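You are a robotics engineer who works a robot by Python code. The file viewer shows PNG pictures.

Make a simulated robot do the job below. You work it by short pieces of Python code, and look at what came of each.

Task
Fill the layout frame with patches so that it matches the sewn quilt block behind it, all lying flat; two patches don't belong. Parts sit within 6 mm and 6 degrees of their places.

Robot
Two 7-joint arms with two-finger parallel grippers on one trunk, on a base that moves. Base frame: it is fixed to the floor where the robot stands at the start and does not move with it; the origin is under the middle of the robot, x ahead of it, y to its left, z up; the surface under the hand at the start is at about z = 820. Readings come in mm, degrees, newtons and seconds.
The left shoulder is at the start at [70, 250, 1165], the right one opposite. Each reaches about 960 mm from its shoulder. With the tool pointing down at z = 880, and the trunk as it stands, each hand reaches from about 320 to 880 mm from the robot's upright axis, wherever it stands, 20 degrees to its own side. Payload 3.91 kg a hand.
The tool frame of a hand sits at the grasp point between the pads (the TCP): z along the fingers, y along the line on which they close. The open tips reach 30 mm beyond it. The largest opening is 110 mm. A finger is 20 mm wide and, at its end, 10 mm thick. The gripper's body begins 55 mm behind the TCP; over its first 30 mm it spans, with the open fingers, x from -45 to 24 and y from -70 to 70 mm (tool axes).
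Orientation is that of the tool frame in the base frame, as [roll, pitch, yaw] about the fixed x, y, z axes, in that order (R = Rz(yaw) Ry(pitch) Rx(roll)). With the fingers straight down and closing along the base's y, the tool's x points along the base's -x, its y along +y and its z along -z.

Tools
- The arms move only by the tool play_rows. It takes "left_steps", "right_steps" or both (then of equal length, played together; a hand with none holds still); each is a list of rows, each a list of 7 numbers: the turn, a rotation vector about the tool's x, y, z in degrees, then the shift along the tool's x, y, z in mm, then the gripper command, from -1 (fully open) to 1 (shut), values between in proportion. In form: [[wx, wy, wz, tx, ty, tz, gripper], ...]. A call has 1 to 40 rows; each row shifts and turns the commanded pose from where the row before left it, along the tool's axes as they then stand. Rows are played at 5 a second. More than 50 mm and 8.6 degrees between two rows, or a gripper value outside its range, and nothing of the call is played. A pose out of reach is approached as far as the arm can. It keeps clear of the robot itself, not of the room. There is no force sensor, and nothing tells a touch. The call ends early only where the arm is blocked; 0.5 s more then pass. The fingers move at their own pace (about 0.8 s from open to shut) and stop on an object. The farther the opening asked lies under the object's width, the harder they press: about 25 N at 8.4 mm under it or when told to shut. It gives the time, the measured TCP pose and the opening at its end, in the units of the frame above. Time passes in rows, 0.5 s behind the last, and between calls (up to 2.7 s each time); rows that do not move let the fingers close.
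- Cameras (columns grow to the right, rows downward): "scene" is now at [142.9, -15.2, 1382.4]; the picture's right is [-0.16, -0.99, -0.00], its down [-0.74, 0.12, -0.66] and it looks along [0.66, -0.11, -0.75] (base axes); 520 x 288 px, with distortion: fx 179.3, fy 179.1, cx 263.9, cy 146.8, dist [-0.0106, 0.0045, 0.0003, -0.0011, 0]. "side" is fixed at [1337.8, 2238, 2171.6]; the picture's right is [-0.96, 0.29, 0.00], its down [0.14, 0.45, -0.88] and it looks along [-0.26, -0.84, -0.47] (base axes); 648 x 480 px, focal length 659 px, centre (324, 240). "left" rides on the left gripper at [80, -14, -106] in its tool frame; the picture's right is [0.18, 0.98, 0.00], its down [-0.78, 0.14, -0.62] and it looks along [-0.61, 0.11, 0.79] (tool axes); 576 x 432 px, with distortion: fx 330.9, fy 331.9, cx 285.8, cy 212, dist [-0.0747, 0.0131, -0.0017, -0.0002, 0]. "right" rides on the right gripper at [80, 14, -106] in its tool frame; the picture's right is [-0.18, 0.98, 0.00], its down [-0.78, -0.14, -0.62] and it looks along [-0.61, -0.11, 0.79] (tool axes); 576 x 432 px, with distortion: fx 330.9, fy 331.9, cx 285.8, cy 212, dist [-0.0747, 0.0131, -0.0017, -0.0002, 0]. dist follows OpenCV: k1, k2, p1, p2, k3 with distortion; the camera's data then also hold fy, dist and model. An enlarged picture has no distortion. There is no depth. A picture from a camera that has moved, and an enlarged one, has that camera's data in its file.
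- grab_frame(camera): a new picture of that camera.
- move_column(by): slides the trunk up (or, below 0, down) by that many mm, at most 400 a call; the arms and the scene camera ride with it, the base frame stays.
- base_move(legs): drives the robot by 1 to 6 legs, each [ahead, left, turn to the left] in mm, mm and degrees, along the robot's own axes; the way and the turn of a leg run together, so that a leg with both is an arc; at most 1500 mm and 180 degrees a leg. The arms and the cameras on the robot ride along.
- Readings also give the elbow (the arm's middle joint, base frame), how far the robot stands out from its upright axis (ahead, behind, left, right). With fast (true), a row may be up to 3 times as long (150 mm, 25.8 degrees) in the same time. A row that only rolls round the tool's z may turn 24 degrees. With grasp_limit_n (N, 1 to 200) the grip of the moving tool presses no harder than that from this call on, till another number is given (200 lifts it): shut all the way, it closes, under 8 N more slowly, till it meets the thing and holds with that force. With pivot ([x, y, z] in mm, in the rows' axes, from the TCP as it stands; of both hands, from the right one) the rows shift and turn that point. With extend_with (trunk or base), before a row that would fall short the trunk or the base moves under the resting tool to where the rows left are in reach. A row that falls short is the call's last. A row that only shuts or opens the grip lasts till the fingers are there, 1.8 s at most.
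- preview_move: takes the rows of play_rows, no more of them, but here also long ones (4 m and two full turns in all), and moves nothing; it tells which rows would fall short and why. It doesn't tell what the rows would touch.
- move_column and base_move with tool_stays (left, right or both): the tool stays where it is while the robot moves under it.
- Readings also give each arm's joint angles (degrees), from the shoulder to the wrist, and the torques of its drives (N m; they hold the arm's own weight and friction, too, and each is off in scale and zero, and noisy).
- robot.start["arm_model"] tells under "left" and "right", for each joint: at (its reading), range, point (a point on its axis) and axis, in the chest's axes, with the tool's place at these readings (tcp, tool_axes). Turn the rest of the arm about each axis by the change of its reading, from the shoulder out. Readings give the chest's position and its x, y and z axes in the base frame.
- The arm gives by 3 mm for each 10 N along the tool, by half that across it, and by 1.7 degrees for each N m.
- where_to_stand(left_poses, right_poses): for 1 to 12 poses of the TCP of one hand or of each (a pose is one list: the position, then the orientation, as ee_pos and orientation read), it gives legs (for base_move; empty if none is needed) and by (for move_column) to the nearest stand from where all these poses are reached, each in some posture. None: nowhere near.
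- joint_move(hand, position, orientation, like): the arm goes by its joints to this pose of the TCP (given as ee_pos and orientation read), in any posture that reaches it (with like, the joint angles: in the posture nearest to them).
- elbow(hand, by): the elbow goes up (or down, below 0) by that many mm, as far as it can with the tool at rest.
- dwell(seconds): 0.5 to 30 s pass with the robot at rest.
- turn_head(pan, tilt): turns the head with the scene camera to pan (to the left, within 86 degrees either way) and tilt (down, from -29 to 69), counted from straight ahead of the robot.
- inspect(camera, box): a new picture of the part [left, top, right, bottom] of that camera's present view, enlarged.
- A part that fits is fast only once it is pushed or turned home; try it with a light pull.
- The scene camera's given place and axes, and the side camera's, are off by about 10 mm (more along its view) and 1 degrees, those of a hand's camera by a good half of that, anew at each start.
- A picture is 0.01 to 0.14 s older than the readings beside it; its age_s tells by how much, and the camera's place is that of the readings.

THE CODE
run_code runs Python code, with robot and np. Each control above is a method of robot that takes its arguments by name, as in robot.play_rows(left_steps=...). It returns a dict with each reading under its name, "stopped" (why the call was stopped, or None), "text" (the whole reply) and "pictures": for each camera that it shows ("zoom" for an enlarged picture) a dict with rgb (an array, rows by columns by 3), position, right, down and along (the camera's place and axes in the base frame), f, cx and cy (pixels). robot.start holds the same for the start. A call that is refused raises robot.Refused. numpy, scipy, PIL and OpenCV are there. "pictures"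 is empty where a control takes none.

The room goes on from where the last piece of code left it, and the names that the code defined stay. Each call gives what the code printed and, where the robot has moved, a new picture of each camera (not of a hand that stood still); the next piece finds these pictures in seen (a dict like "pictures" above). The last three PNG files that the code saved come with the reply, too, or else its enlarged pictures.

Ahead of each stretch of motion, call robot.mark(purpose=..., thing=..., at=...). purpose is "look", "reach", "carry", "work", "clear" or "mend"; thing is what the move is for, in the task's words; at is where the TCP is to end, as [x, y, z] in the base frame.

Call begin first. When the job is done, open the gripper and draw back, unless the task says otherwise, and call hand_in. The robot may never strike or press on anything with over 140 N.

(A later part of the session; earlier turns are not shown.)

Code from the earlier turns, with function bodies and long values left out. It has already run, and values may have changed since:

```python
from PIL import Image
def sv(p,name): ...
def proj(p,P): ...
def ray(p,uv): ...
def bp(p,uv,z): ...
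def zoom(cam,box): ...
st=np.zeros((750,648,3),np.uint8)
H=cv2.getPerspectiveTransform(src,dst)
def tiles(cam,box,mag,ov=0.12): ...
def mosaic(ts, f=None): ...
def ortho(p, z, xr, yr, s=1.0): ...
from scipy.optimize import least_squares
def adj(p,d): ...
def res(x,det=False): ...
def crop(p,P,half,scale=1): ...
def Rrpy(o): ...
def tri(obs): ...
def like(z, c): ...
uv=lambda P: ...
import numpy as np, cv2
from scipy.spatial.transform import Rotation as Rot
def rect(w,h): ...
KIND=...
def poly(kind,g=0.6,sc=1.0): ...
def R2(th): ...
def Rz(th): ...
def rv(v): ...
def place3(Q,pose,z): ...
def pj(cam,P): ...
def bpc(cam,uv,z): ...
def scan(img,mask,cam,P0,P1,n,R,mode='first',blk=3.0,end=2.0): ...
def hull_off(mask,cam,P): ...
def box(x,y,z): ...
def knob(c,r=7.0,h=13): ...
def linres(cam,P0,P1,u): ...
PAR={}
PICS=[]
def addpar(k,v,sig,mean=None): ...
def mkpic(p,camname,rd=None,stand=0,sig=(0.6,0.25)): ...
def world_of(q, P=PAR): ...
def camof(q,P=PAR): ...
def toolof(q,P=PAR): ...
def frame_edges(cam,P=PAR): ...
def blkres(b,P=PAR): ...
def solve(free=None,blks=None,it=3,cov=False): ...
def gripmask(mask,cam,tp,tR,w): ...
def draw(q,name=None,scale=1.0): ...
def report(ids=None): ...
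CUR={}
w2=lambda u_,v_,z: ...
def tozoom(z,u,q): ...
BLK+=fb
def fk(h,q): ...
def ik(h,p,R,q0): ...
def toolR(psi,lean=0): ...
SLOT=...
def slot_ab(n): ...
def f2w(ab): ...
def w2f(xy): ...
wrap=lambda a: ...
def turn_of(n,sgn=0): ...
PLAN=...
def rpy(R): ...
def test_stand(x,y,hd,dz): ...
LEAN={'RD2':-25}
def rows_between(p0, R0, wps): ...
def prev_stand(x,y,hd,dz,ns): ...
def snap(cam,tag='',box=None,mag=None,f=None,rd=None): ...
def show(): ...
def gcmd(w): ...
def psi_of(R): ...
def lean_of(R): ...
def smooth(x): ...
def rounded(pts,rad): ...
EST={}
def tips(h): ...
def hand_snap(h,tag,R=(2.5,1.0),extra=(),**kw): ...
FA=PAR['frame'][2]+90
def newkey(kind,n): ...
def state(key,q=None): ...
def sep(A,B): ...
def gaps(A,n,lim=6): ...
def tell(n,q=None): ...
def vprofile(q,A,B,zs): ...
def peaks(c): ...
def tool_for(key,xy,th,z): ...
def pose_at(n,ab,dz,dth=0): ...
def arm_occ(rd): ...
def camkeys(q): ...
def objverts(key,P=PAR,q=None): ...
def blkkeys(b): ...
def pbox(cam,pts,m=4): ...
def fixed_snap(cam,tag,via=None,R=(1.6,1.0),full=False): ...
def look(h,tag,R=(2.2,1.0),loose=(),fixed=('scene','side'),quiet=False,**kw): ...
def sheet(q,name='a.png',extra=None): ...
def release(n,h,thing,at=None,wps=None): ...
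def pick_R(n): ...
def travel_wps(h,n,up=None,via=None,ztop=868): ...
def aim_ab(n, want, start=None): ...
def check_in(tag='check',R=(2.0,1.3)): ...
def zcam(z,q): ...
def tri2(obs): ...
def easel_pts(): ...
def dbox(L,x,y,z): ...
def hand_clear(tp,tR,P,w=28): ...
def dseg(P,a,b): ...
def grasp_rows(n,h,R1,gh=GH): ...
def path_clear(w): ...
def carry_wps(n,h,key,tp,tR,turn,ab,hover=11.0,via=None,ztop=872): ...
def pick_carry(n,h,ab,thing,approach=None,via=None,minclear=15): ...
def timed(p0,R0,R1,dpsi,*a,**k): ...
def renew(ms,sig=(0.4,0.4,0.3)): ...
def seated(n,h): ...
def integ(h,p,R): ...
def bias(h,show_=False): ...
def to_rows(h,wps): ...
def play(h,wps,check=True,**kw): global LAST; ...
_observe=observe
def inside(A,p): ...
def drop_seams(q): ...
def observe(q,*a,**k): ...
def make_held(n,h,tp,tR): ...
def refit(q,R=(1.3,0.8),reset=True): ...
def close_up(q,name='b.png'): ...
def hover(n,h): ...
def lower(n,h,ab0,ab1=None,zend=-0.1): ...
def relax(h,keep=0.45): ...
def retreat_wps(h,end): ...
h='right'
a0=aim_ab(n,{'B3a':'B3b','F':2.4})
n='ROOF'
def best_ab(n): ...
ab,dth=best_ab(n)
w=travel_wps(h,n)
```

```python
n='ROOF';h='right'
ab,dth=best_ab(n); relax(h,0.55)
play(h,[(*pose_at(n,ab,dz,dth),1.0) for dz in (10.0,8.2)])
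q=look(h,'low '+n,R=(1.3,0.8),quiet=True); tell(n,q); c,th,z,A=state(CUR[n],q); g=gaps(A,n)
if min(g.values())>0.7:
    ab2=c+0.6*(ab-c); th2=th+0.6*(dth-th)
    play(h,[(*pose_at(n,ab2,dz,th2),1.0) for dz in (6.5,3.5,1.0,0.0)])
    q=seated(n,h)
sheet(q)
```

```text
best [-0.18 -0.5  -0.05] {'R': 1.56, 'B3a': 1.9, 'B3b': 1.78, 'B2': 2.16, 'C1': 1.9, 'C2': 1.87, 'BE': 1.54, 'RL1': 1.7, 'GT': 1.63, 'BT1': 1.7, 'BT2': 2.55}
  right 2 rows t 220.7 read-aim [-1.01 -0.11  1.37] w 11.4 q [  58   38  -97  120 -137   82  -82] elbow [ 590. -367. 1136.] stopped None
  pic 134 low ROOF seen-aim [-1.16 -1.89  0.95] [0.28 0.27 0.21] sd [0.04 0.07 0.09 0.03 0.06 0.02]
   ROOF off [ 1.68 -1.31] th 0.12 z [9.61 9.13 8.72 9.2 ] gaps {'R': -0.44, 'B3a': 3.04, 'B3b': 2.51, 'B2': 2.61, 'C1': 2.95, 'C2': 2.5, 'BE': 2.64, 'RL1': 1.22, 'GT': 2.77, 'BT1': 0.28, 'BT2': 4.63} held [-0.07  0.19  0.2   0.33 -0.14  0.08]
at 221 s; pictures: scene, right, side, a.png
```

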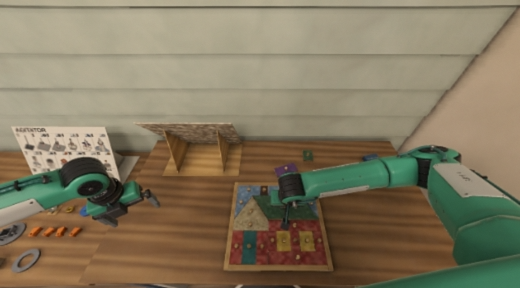

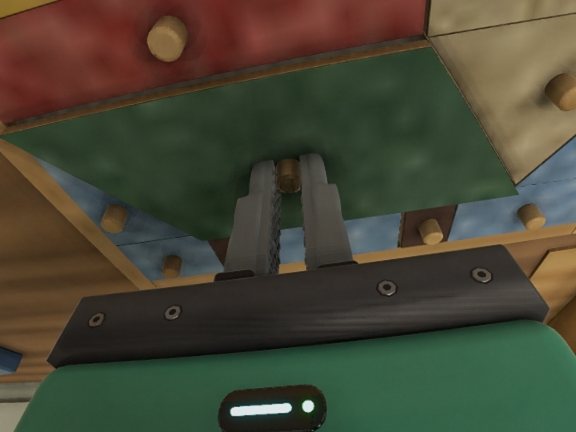

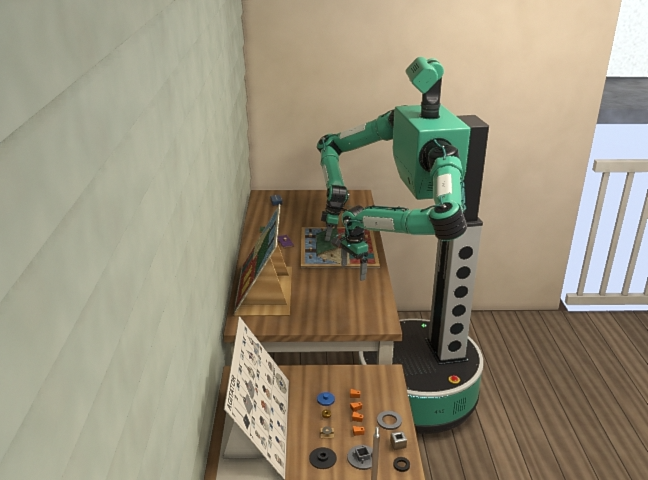

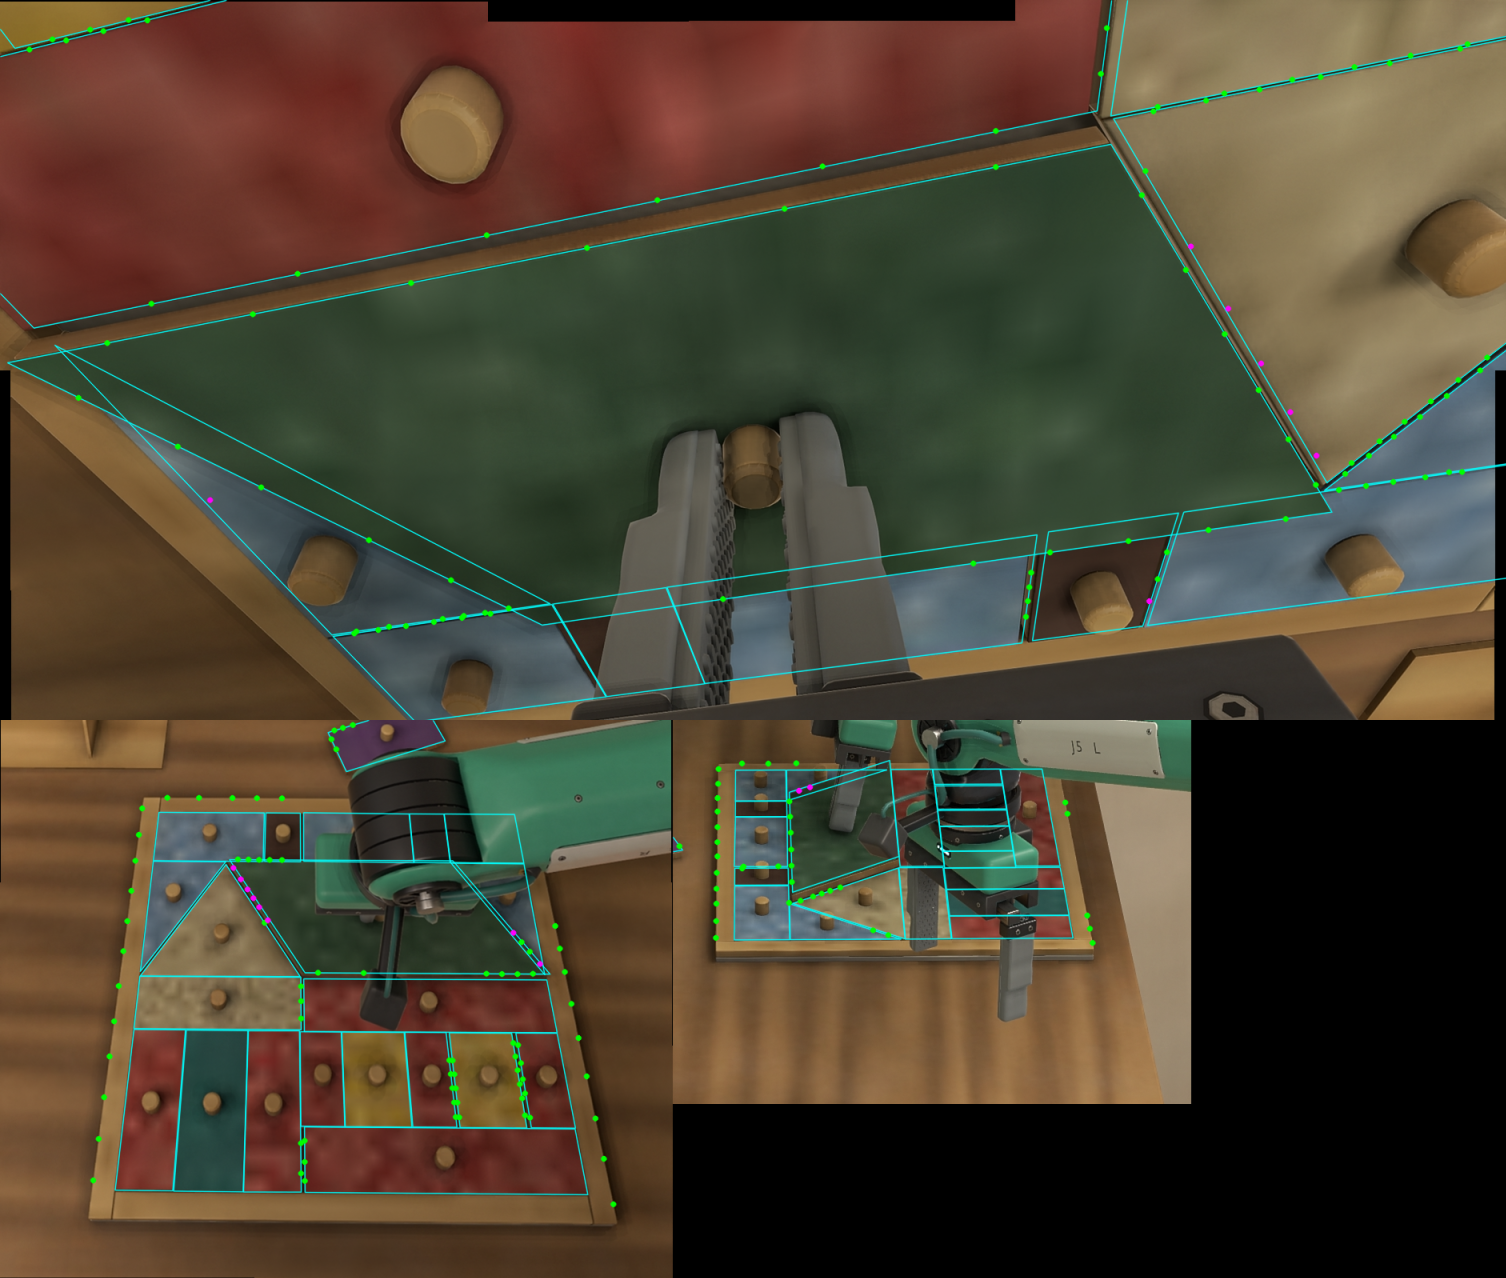

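```python
def init_from_aim(q):
    k=('pn',q['id']); PAR[k]=np.zeros(6)
    for _ in range(3):
        tp,tR=toolof(q); PAR[k]=PAR[k]+np.r_[q['aim'][0]-tp,np.degrees(Rot.from_matrix(q['aim'][1]@tR.T).as_rotvec())]
ids=[q['id']]+[x['id'] for x in q['others']]
BLK[:]=[b for b in BLK if b['pic'] not in ids]
solve([k for k in q['objs'] if k[0]!='tab'],it=3)
init_from_aim(q); refit(q,R=(1.6,1.0,0.8),reset=False); print(EST['right'][0]-q['aim'][0]); sheet(q)
```

```text
134 right low ROOF 129 mad px 0.38 out 2 pn [-0.56  2.95 -0.87  0.09 -0.04  0.07]
135 scene low ROOF 78 mad px 0.19 out 0 pn [ 0.02  0.01 -0.12  0.    0.    0.  ]
136 side low ROOF 39 mad px 0.32 out 0 pn [ 0. -0.  0. -0. -0.  0.]
   ROOF off [-0.21 -1.05] th -0.02 z [8.42 8.48 8.04 7.98] gaps {'R': 1.57, 'B3a': 2.54, 'B3b': 2.35, 'B2': 2.5, 'C1': 2.52, 'C2': 2.4, 'BE': 1.22, 'RL1': 1.2, 'GT': 1.29, 'BT1': 2.01, 'BT2': 2.85} held [-0.05  0.18  0.2   0.34 -0.14  0.08]
[-0.41  0.   -0.  ]
at 221 s; pictures: a.png
```

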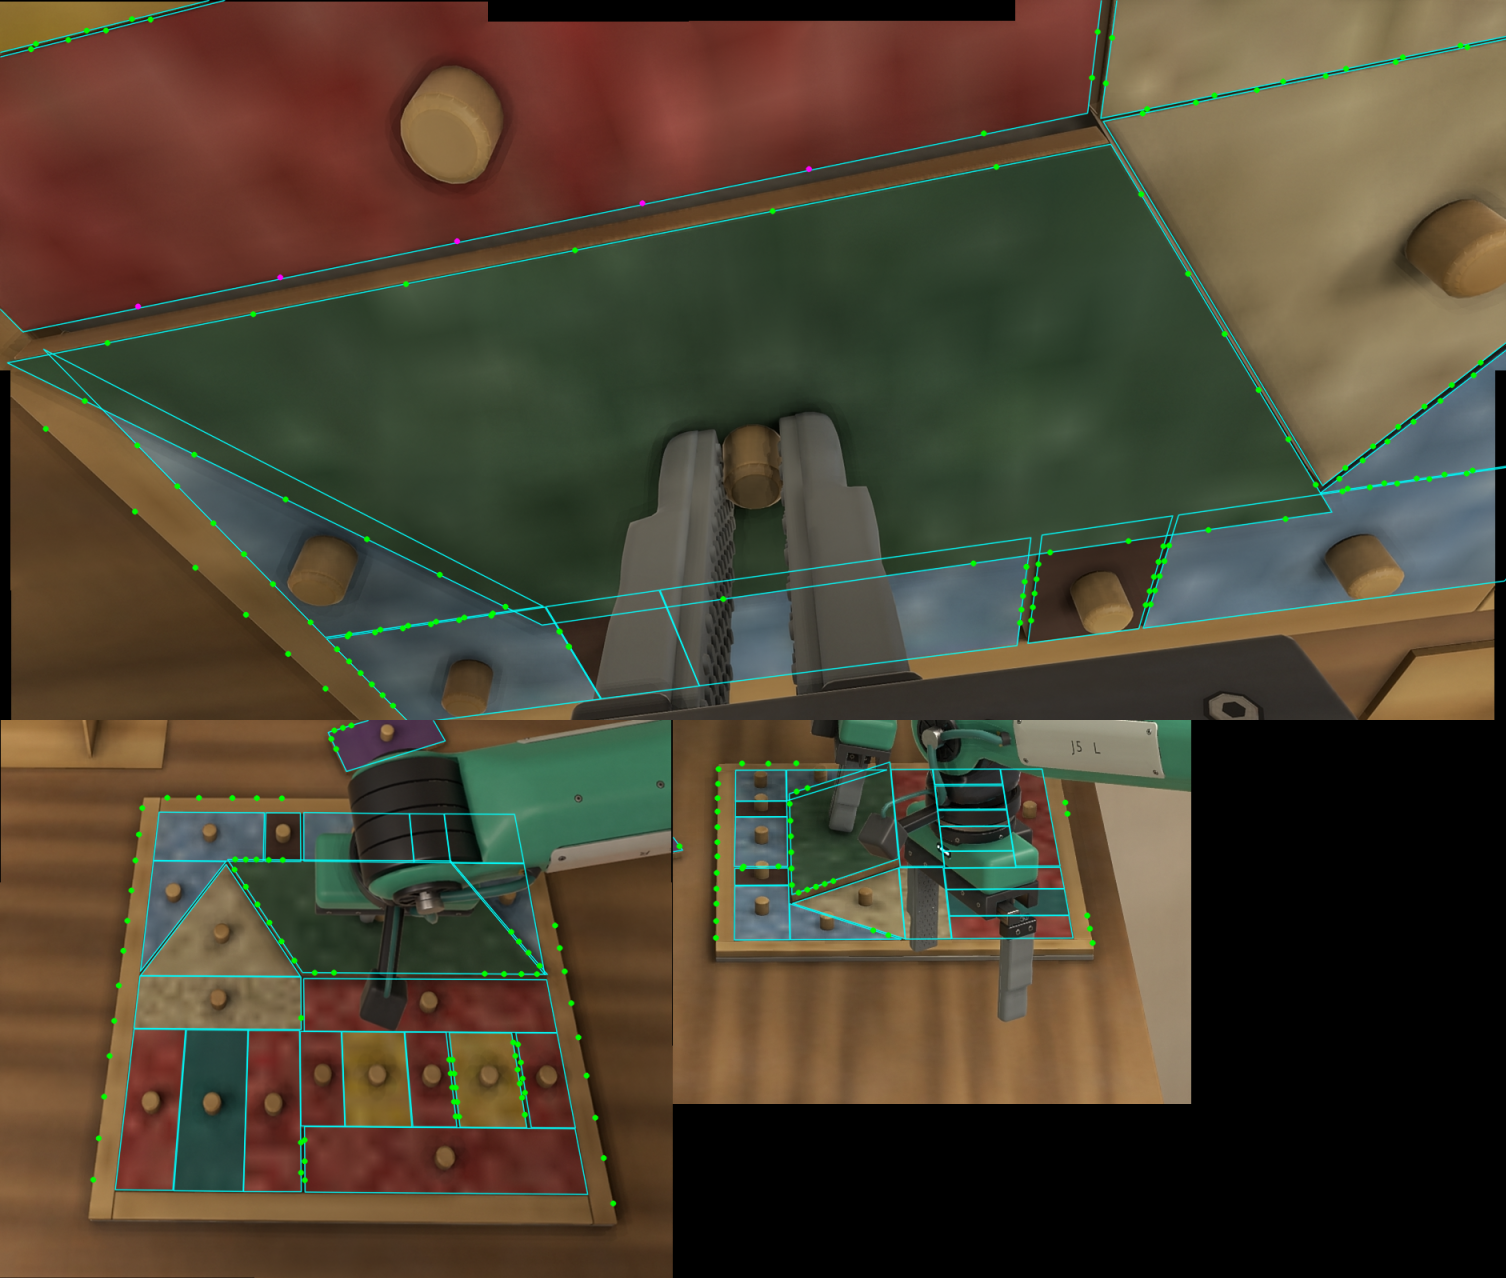

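```python
def look(h,tag,R=(1.6,1.0),loose=(),fixed=('scene','side'),quiet=False,**kw):
    q=snap(h,tag,**kw); q['aim']=EST[h]; init_from_aim(q); qs=[q]+[fixed_snap(c,tag,q) for c in fixed]
    fr=[('pn',x['id']) for x in qs]+[k for k in q['objs'] if k[0]!='tab']
    for R_ in R:
        for x in qs: observe(x,R_ if x is q else max(R_,1.3))
        solve(fr,it=3)
    tp,tR=toolof(q); print('  pic',q['id'],tag,'seen-aim',tp-q['aim'][0]); report([x['id'] for x in qs])
    q['others']=qs[1:]; EST[h]=(tp,tR); return q
n='ROOF';h='right'
c,th,z,A=state(CUR[n],q); ab2=c+0.7*(ab-c)
play(h,[(*pose_at(n,ab2,dz,th),1.0) for dz in (6.5,3.5,1.0,0.0)])
q=seated(n,h); sheet(q)
```

```text
right 4 rows t 221.7 read-aim [-0.63 -0.91  1.62] w 11.4 q [  57   38  -98  119 -139   81  -82] elbow [ 592. -367. 1132.] stopped None
  pic 137 down ROOF seen-aim [ 0.48 -0.12  0.32]
137 right down ROOF 120 mad px 0.17 out 0 pn [-0.02  0.11 -0.08  0.08 -0.01  0.06]
138 scene down ROOF 59 mad px 0.18 out 0 pn [-0.1   0.   -0.11  0.01 -0.   -0.01]
139 side down ROOF 27 mad px 0.28 out 0 pn [ 0.  0. -0.  0. -0.  0.]
   ROOF off [-0.17 -0.04] th 0.02 z [0.11 0.25 0.54 0.4 ] gaps {'R': 1.49, 'B3a': 1.8, 'B3b': 1.37, 'B2': 2.3, 'C1': 1.56, 'C2': 1.36, 'BE': 1.78, 'RL1': 2.07, 'GT': 1.97, 'BT1': 1.79, 'BT2': 2.55} held [-0.05  0.18  0.21  0.33 -0.16  0.09]
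at 222 s; pictures: scene, right, side, a.png
```

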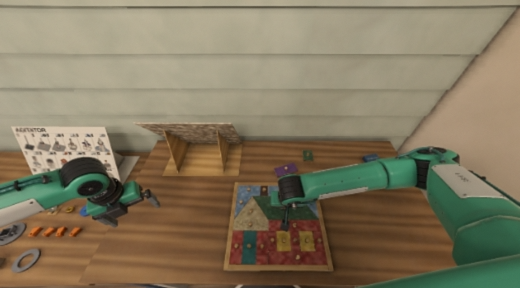

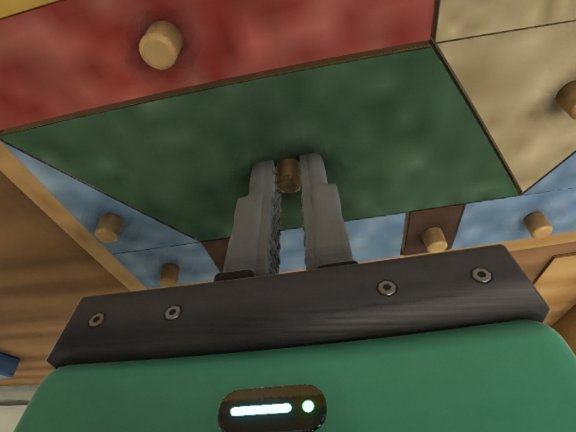

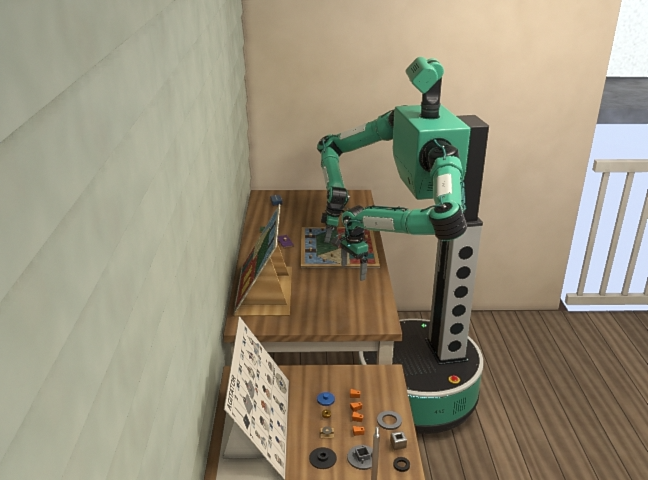

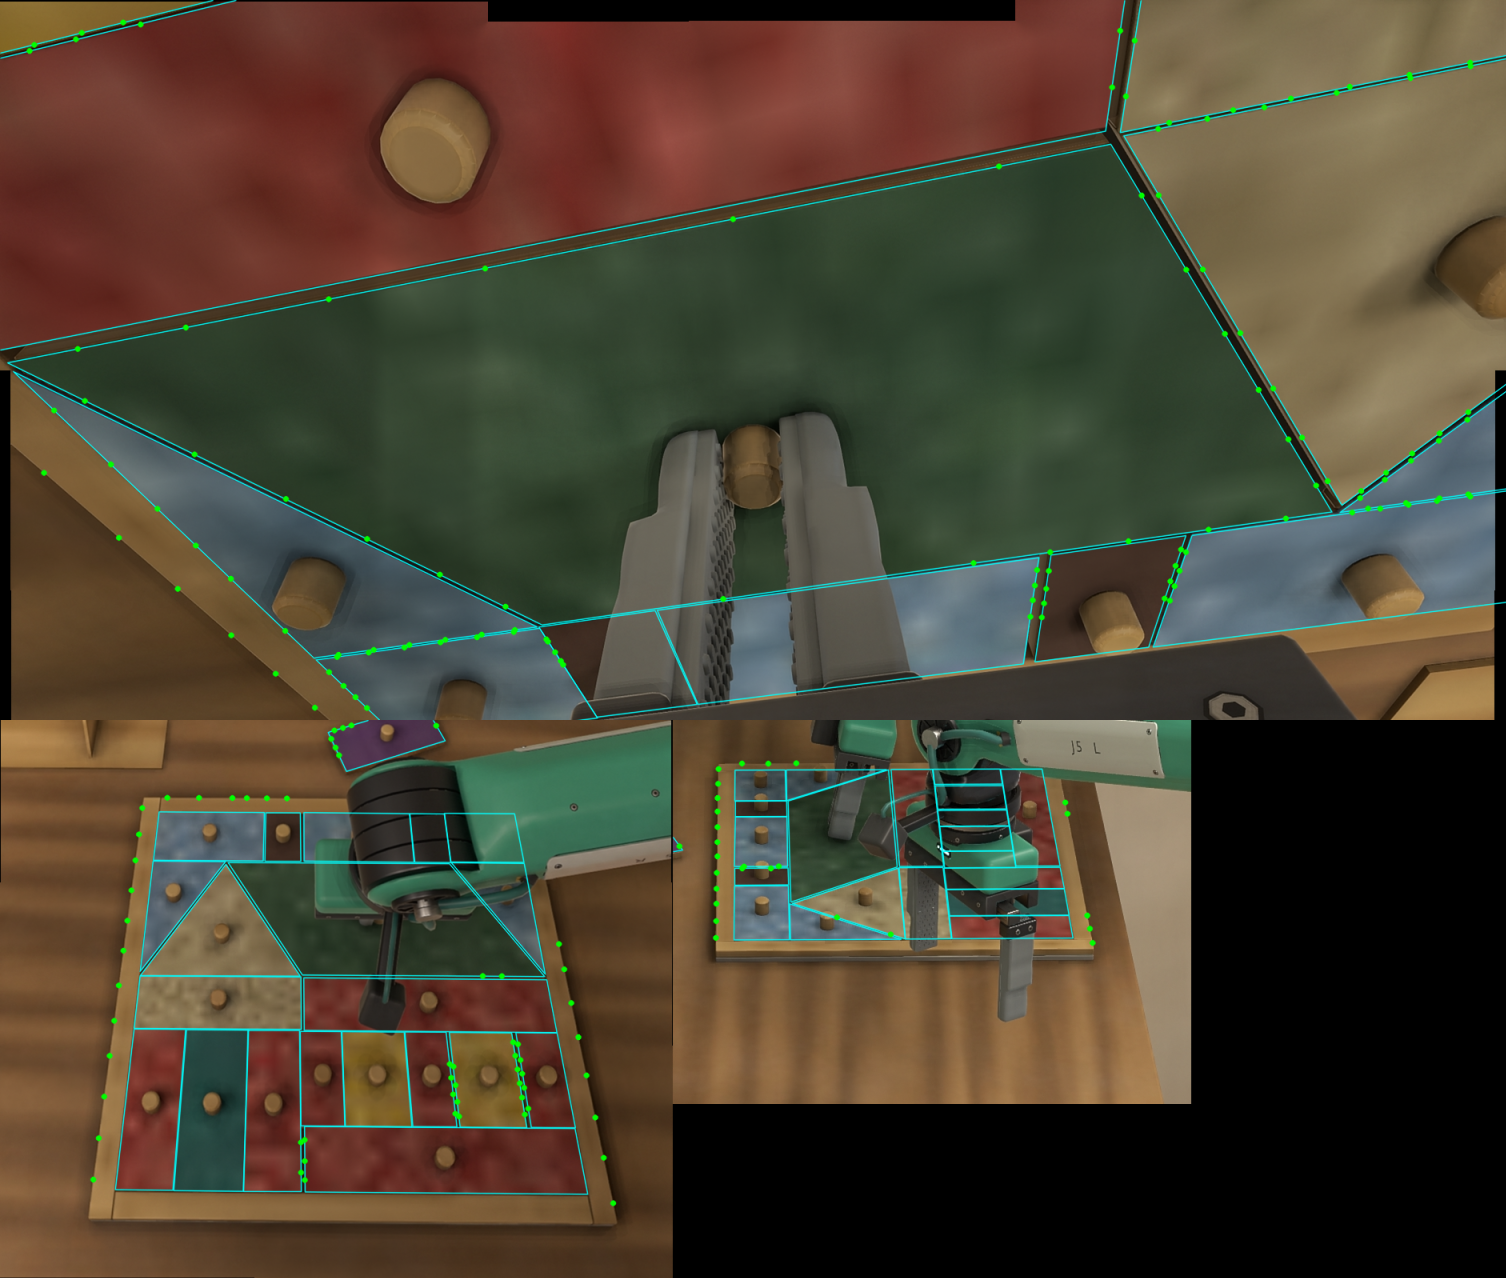

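```python
h='right'; p0,R0=EST[h]; a=tips(h); R1=toolR(FA+25)
w=timed(p0,R0,R1,25,[a,np.r_[a[:2],895],w2(520,-290,990)],[(35,60)],0,0)
w=[(p,R,gcmd(28) if (p+30*R[:,2])[2]<868 else -1.0) for p,R,_ in w]
release('ROOF',h,'green roof',wps=w)
qh=snap(h,'final'); qh['aim']=EST[h]; init_from_aim(qh)
qs=[fixed_snap('scene','final',full=True),fixed_snap('side','final',full=True)]
renew([m for m in CUR if CUR[m][0]=='in'],(0.6,0.6,0.5))
for m in ('PUR','GRN'): v=PAR[CUR[m]].copy(); CUR[m]=('tab',m,9); addpar(CUR[m],v,[2,2,2])
for x in qs+[qh]: x['objs']=list(CUR.values())
for R_ in (1.6,1.0):
    for x in qs+[qh]: _observe(x,R_)
    solve([('pn',x['id']) for x in qs+[qh]]+list(CUR.values()),it=3)
report([x['id'] for x in qs+[qh]])
for m in SLOT:
    c,th,z,A=state(CUR[m]); print(m,'off %.1f mm'%np.linalg.norm(c-slot_ab(m)),c-slot_ab(m),'th %.2f'%th)
for m in ('PUR','GRN'): print(m,'moved',PAR[CUR[m]]-PAR[('tab',m,0)])
# top view of the layout beside the reference
s_=2.2; aa,bb=np.meshgrid(np.arange(-180,180,1/s_),np.arange(165,-165,-1/s_)); f=PAR['frame']
P=np.concatenate([np.stack([aa,bb],-1)@R2(f[2]).T+f[:2],np.full(aa.shape+(1,),PAR['dims'][2]+5)],-1); u=pj(camof(qs[0]),P).astype(np.float32)
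top=cv2.remap(qs[0]['img'],u[...,0],u[...,1],cv2.INTER_CUBIC)
ref=cv2.resize(cv2.warpPerspective(st,H,(840,840),flags=cv2.INTER_CUBIC),(top.shape[1]+30,top.shape[0])) if isinstance(H,np.ndarray) and H.shape==(3,3) else top
Image.fromarray(np.hstack([top,ref])).save('a.png'); Image.fromarray(qs[1]['img']).save('b.png'); Image.fromarray(qh['img']).save('c.png')
```

```text
right 14 rows t 225.3 read-aim [ 1.13 -1.91 -1.  ] w 110.1 q [  67   98  -92  144 -109   73 -146] elbow [ 319. -584. 1329.] stopped None
140 right final 149 mad px 0.38 out 0 pn [ 0.51  0.54 -1.56 -0.02 -0.03 -0.02]
141 scene final 432 mad px 0.38 out 0 pn [-0.52  0.26  0.45 -0.02 -0.02 -0.  ]
142 side final 184 mad px 0.26 out 0 pn [ 0. -0.  0. -0. -0.  0.]
RL2 off 1.0 mm [ 0.7  -0.73] th 0.01
RD2 off 0.7 mm [-0.55 -0.43] th -0.61
TEAL off 1.1 mm [-1.   -0.46] th -0.55
RD1 off 1.6 mm [-1.5 -0.5] th 0.10
BE off 1.4 mm [-0.44 -1.38] th -0.06
RS1 off 2.0 mm [-1.5  -1.36] th -0.14
Y1 off 2.8 mm [-2.44 -1.36] th 0.00
RS2 off 2.9 mm [-2.67 -1.22] th 0.18
RS3 off 1.6 mm [ 0.98 -1.22] th -0.00
Y2 off 1.9 mm [-1.39 -1.24] th 0.00
RL1 off 1.7 mm [ 0.34 -1.71] th 0.13
ROOF off 3.3 mm [-3.26  0.22] th 0.04
BT1 off 0.8 mm [0.64 0.49] th -0.09
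GT off 1.9 mm [-1.04 -1.54] th -0.03
BT2 off 0.8 mm [-0.57  0.52] th 0.21
B3a off 0.9 mm [-0.57  0.63] th -0.13
C1 off 1.3 mm [-1.08  0.74] th 0.18
B3b off 1.9 mm [1.85 0.37] th -0.07
C2 off 1.6 mm [1.28 0.96] th -0.07
B2 off 1.0 mm [0.71 0.69] th 0.28
PUR moved [ 0.11 -0.12  0.16]
GRN moved [ 0.16 -0.21  0.15]
at 225 s; pictures: scene, right, side, a.png, b.png, c.png
```

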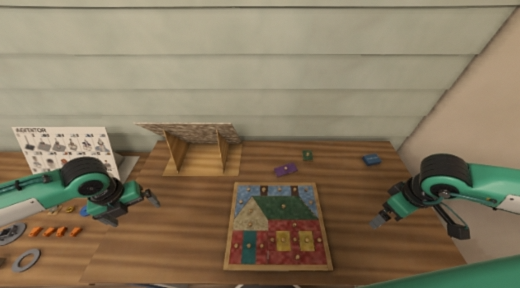

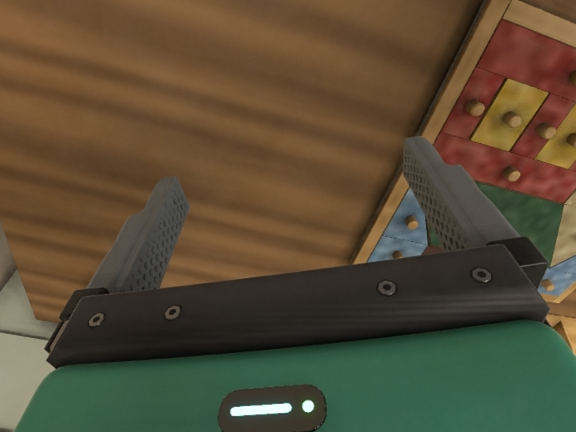

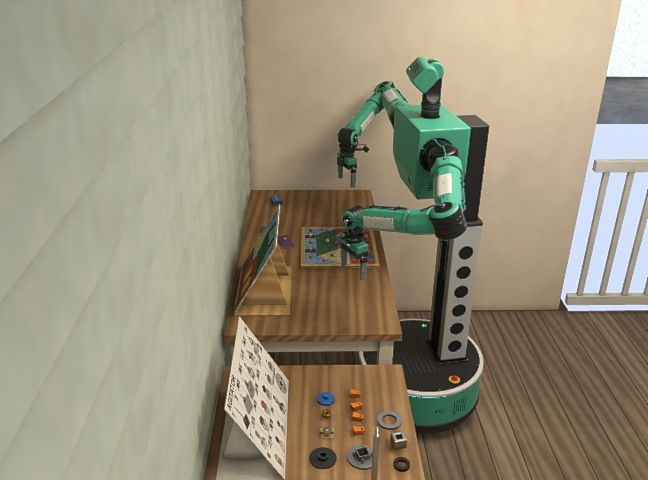

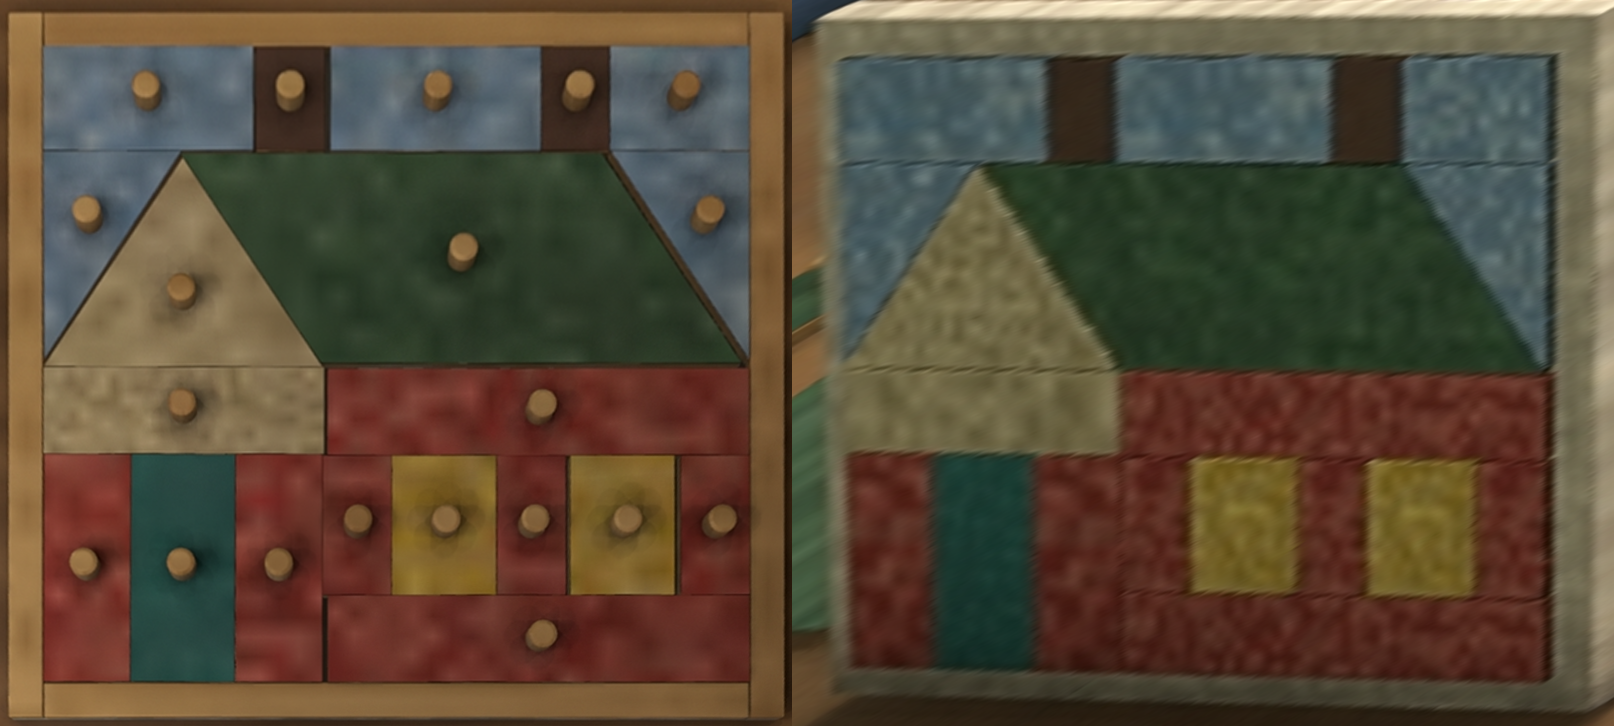

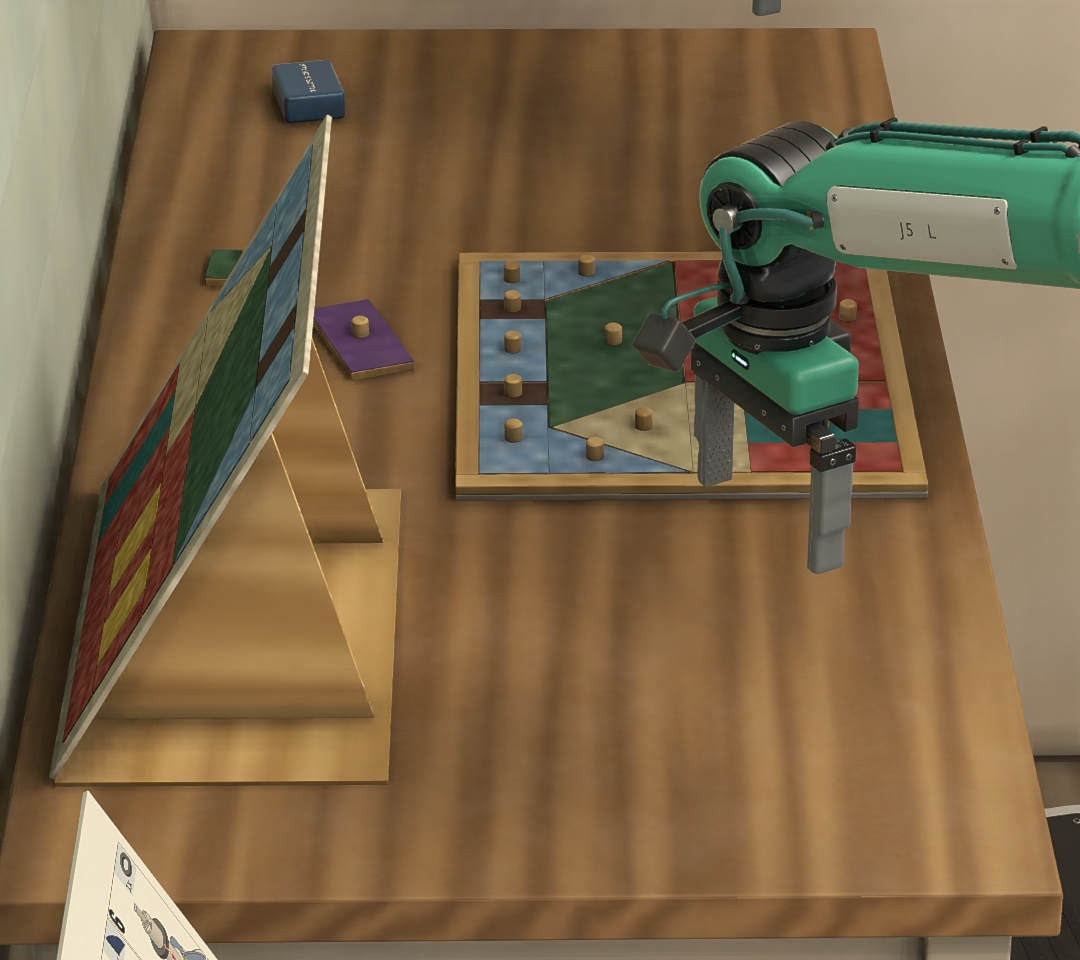

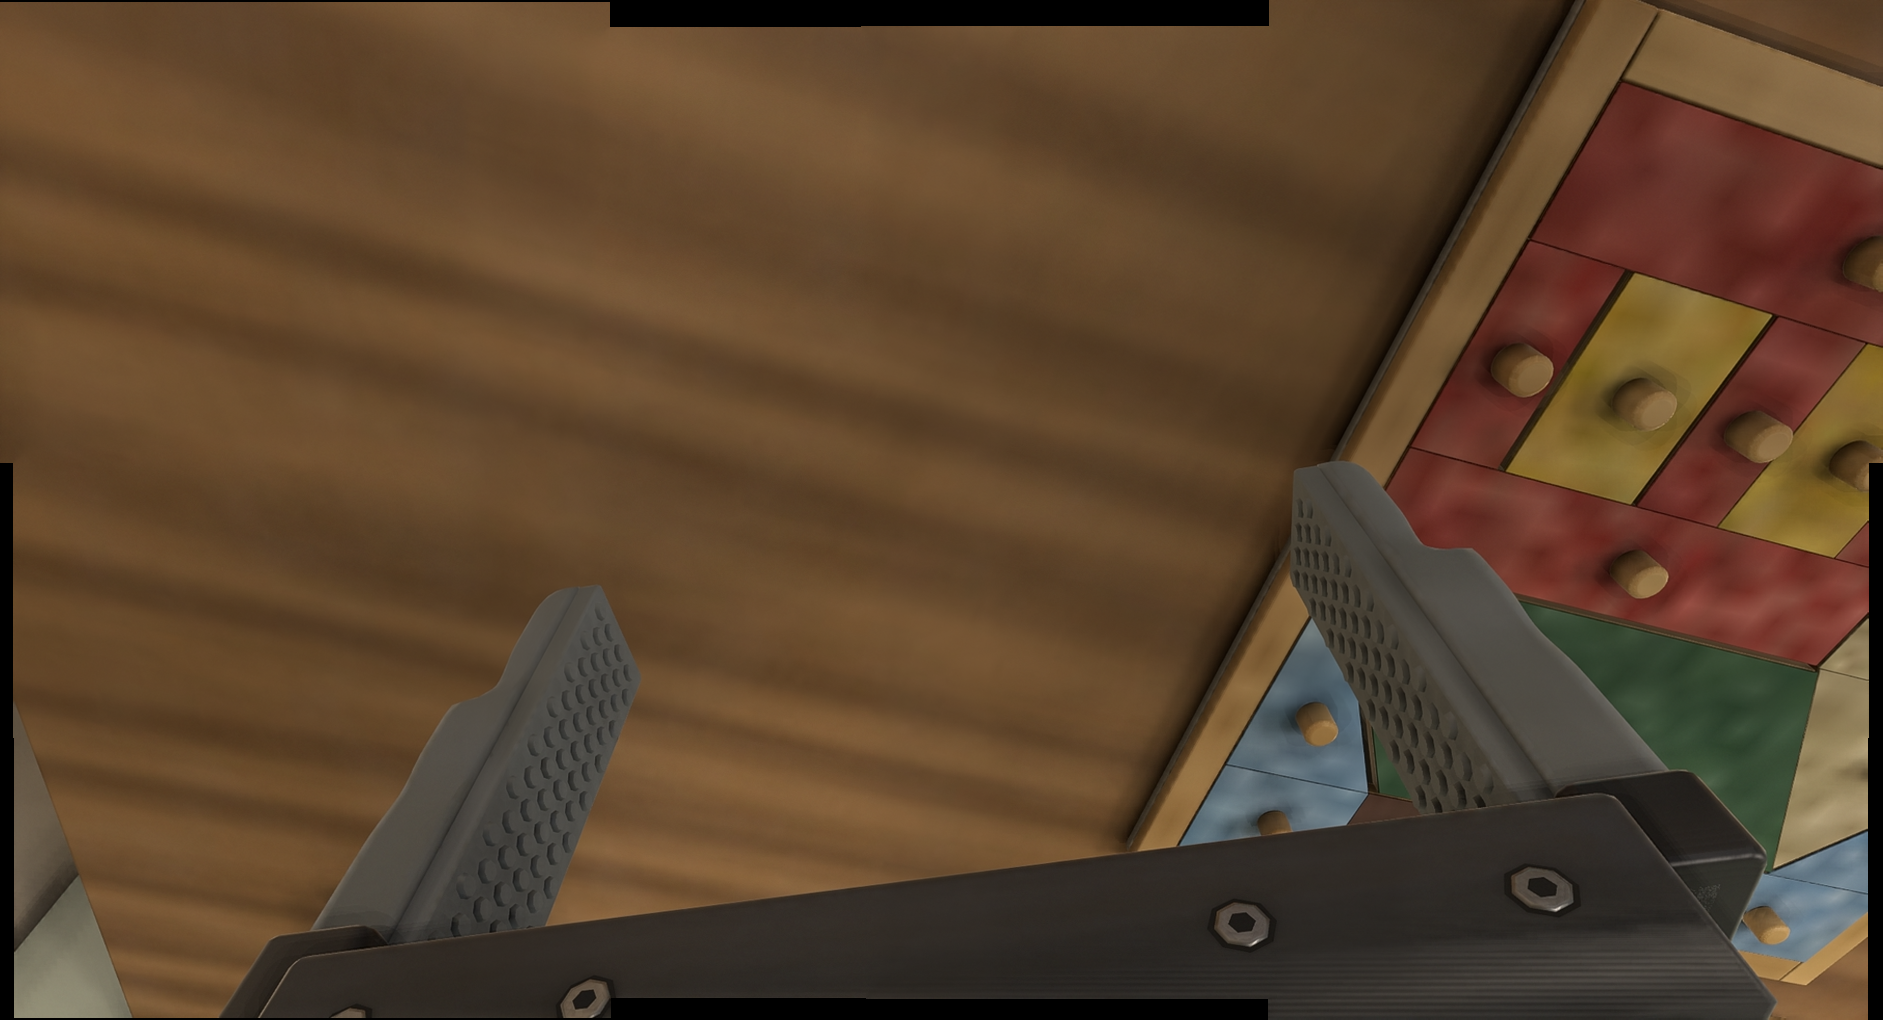

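```python
def free_fit(m):
    bl=[b for b in BLK if b['key']==CUR[m]]; W0=objverts(CUR[m]); c=W0.mean(0); cams_={b['pic']:camof(PICS[b['pic']]) for b in bl}
    def mk(x): return (W0-c)@rv(x[3:]).T+c+x[:3]
    def f(x):
        W=mk(x); return np.concatenate([linres(cams_[b['pic']],W[b['e']],W[(b['e']+1)%len(W)],b['u'])/b['s'] for b in bl]+[x/5])
    s_=least_squares(f,np.zeros(6),loss='soft_l1'); return mk(s_.x)[:,2]-W0[:,2],len(bl)
for m in SLOT: print(m,*free_fit(m))
a=zoom('side',[305,222,365,266]); b=zoom('right',[455,175,576,266])
Image.fromarray(np.hstack([a['rgb'][:430],b['rgb'][:430]])).save('a.png')
```

```text
RL2 [-0.32 -0.07 -0.92 -1.17] 2
RD2 [-0.89  0.27  0.34 -0.82] 2
TEAL [10.31  8.85  5.36  6.82] 1
RD1 [-2.33 -3.65 -1.33 -0.01] 1
BE [ 0.11  0.98 -0.25 -1.12] 2
RS1 [ 2.5   3.87  0.38 -0.99] 2
Y1 [ 0.08  0.17 -0.11 -0.2 ] 2
RS2 [ 0.19  0.36 -0.41 -0.58] 2
RS3 [ 0.64  0.81  0.08 -0.09] 2
Y2 [ 0.15  0.17 -0.12 -0.15] 2
RL1 [ 0.52 -0.25 -1.26 -0.49] 2
ROOF [-0.22  0.51  1.15  0.43] 3
BT1 [-0.28 -0.25  0.52] 3
GT [ 0.34  0.13 -0.05] 3
BT2 [-0.08 -0.32 -0.21] 2
B3a [ 0.17  0.22 -0.   -0.05] 2
C1 [ 0.07  0.34 -0.2  -0.47] 2
B3b [0.11 0.01 0.26 0.36] 2
C2 [ 0.06  0.25 -0.17 -0.36] 2
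B2 [ 0.15 -0.04 -0.3  -0.11] 3
at 225 s; pictures: a.png
```

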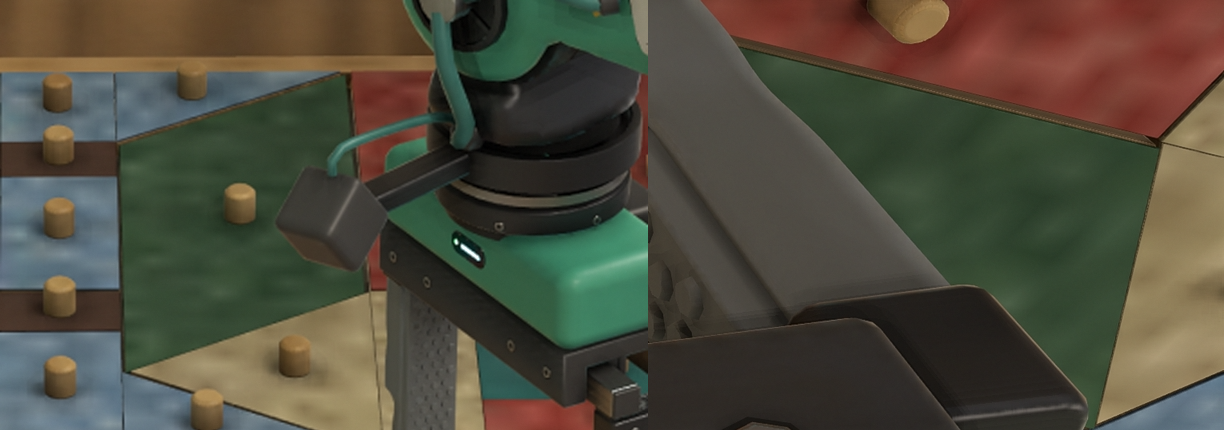

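Request:
hand_in()

```text
Handed in.
```

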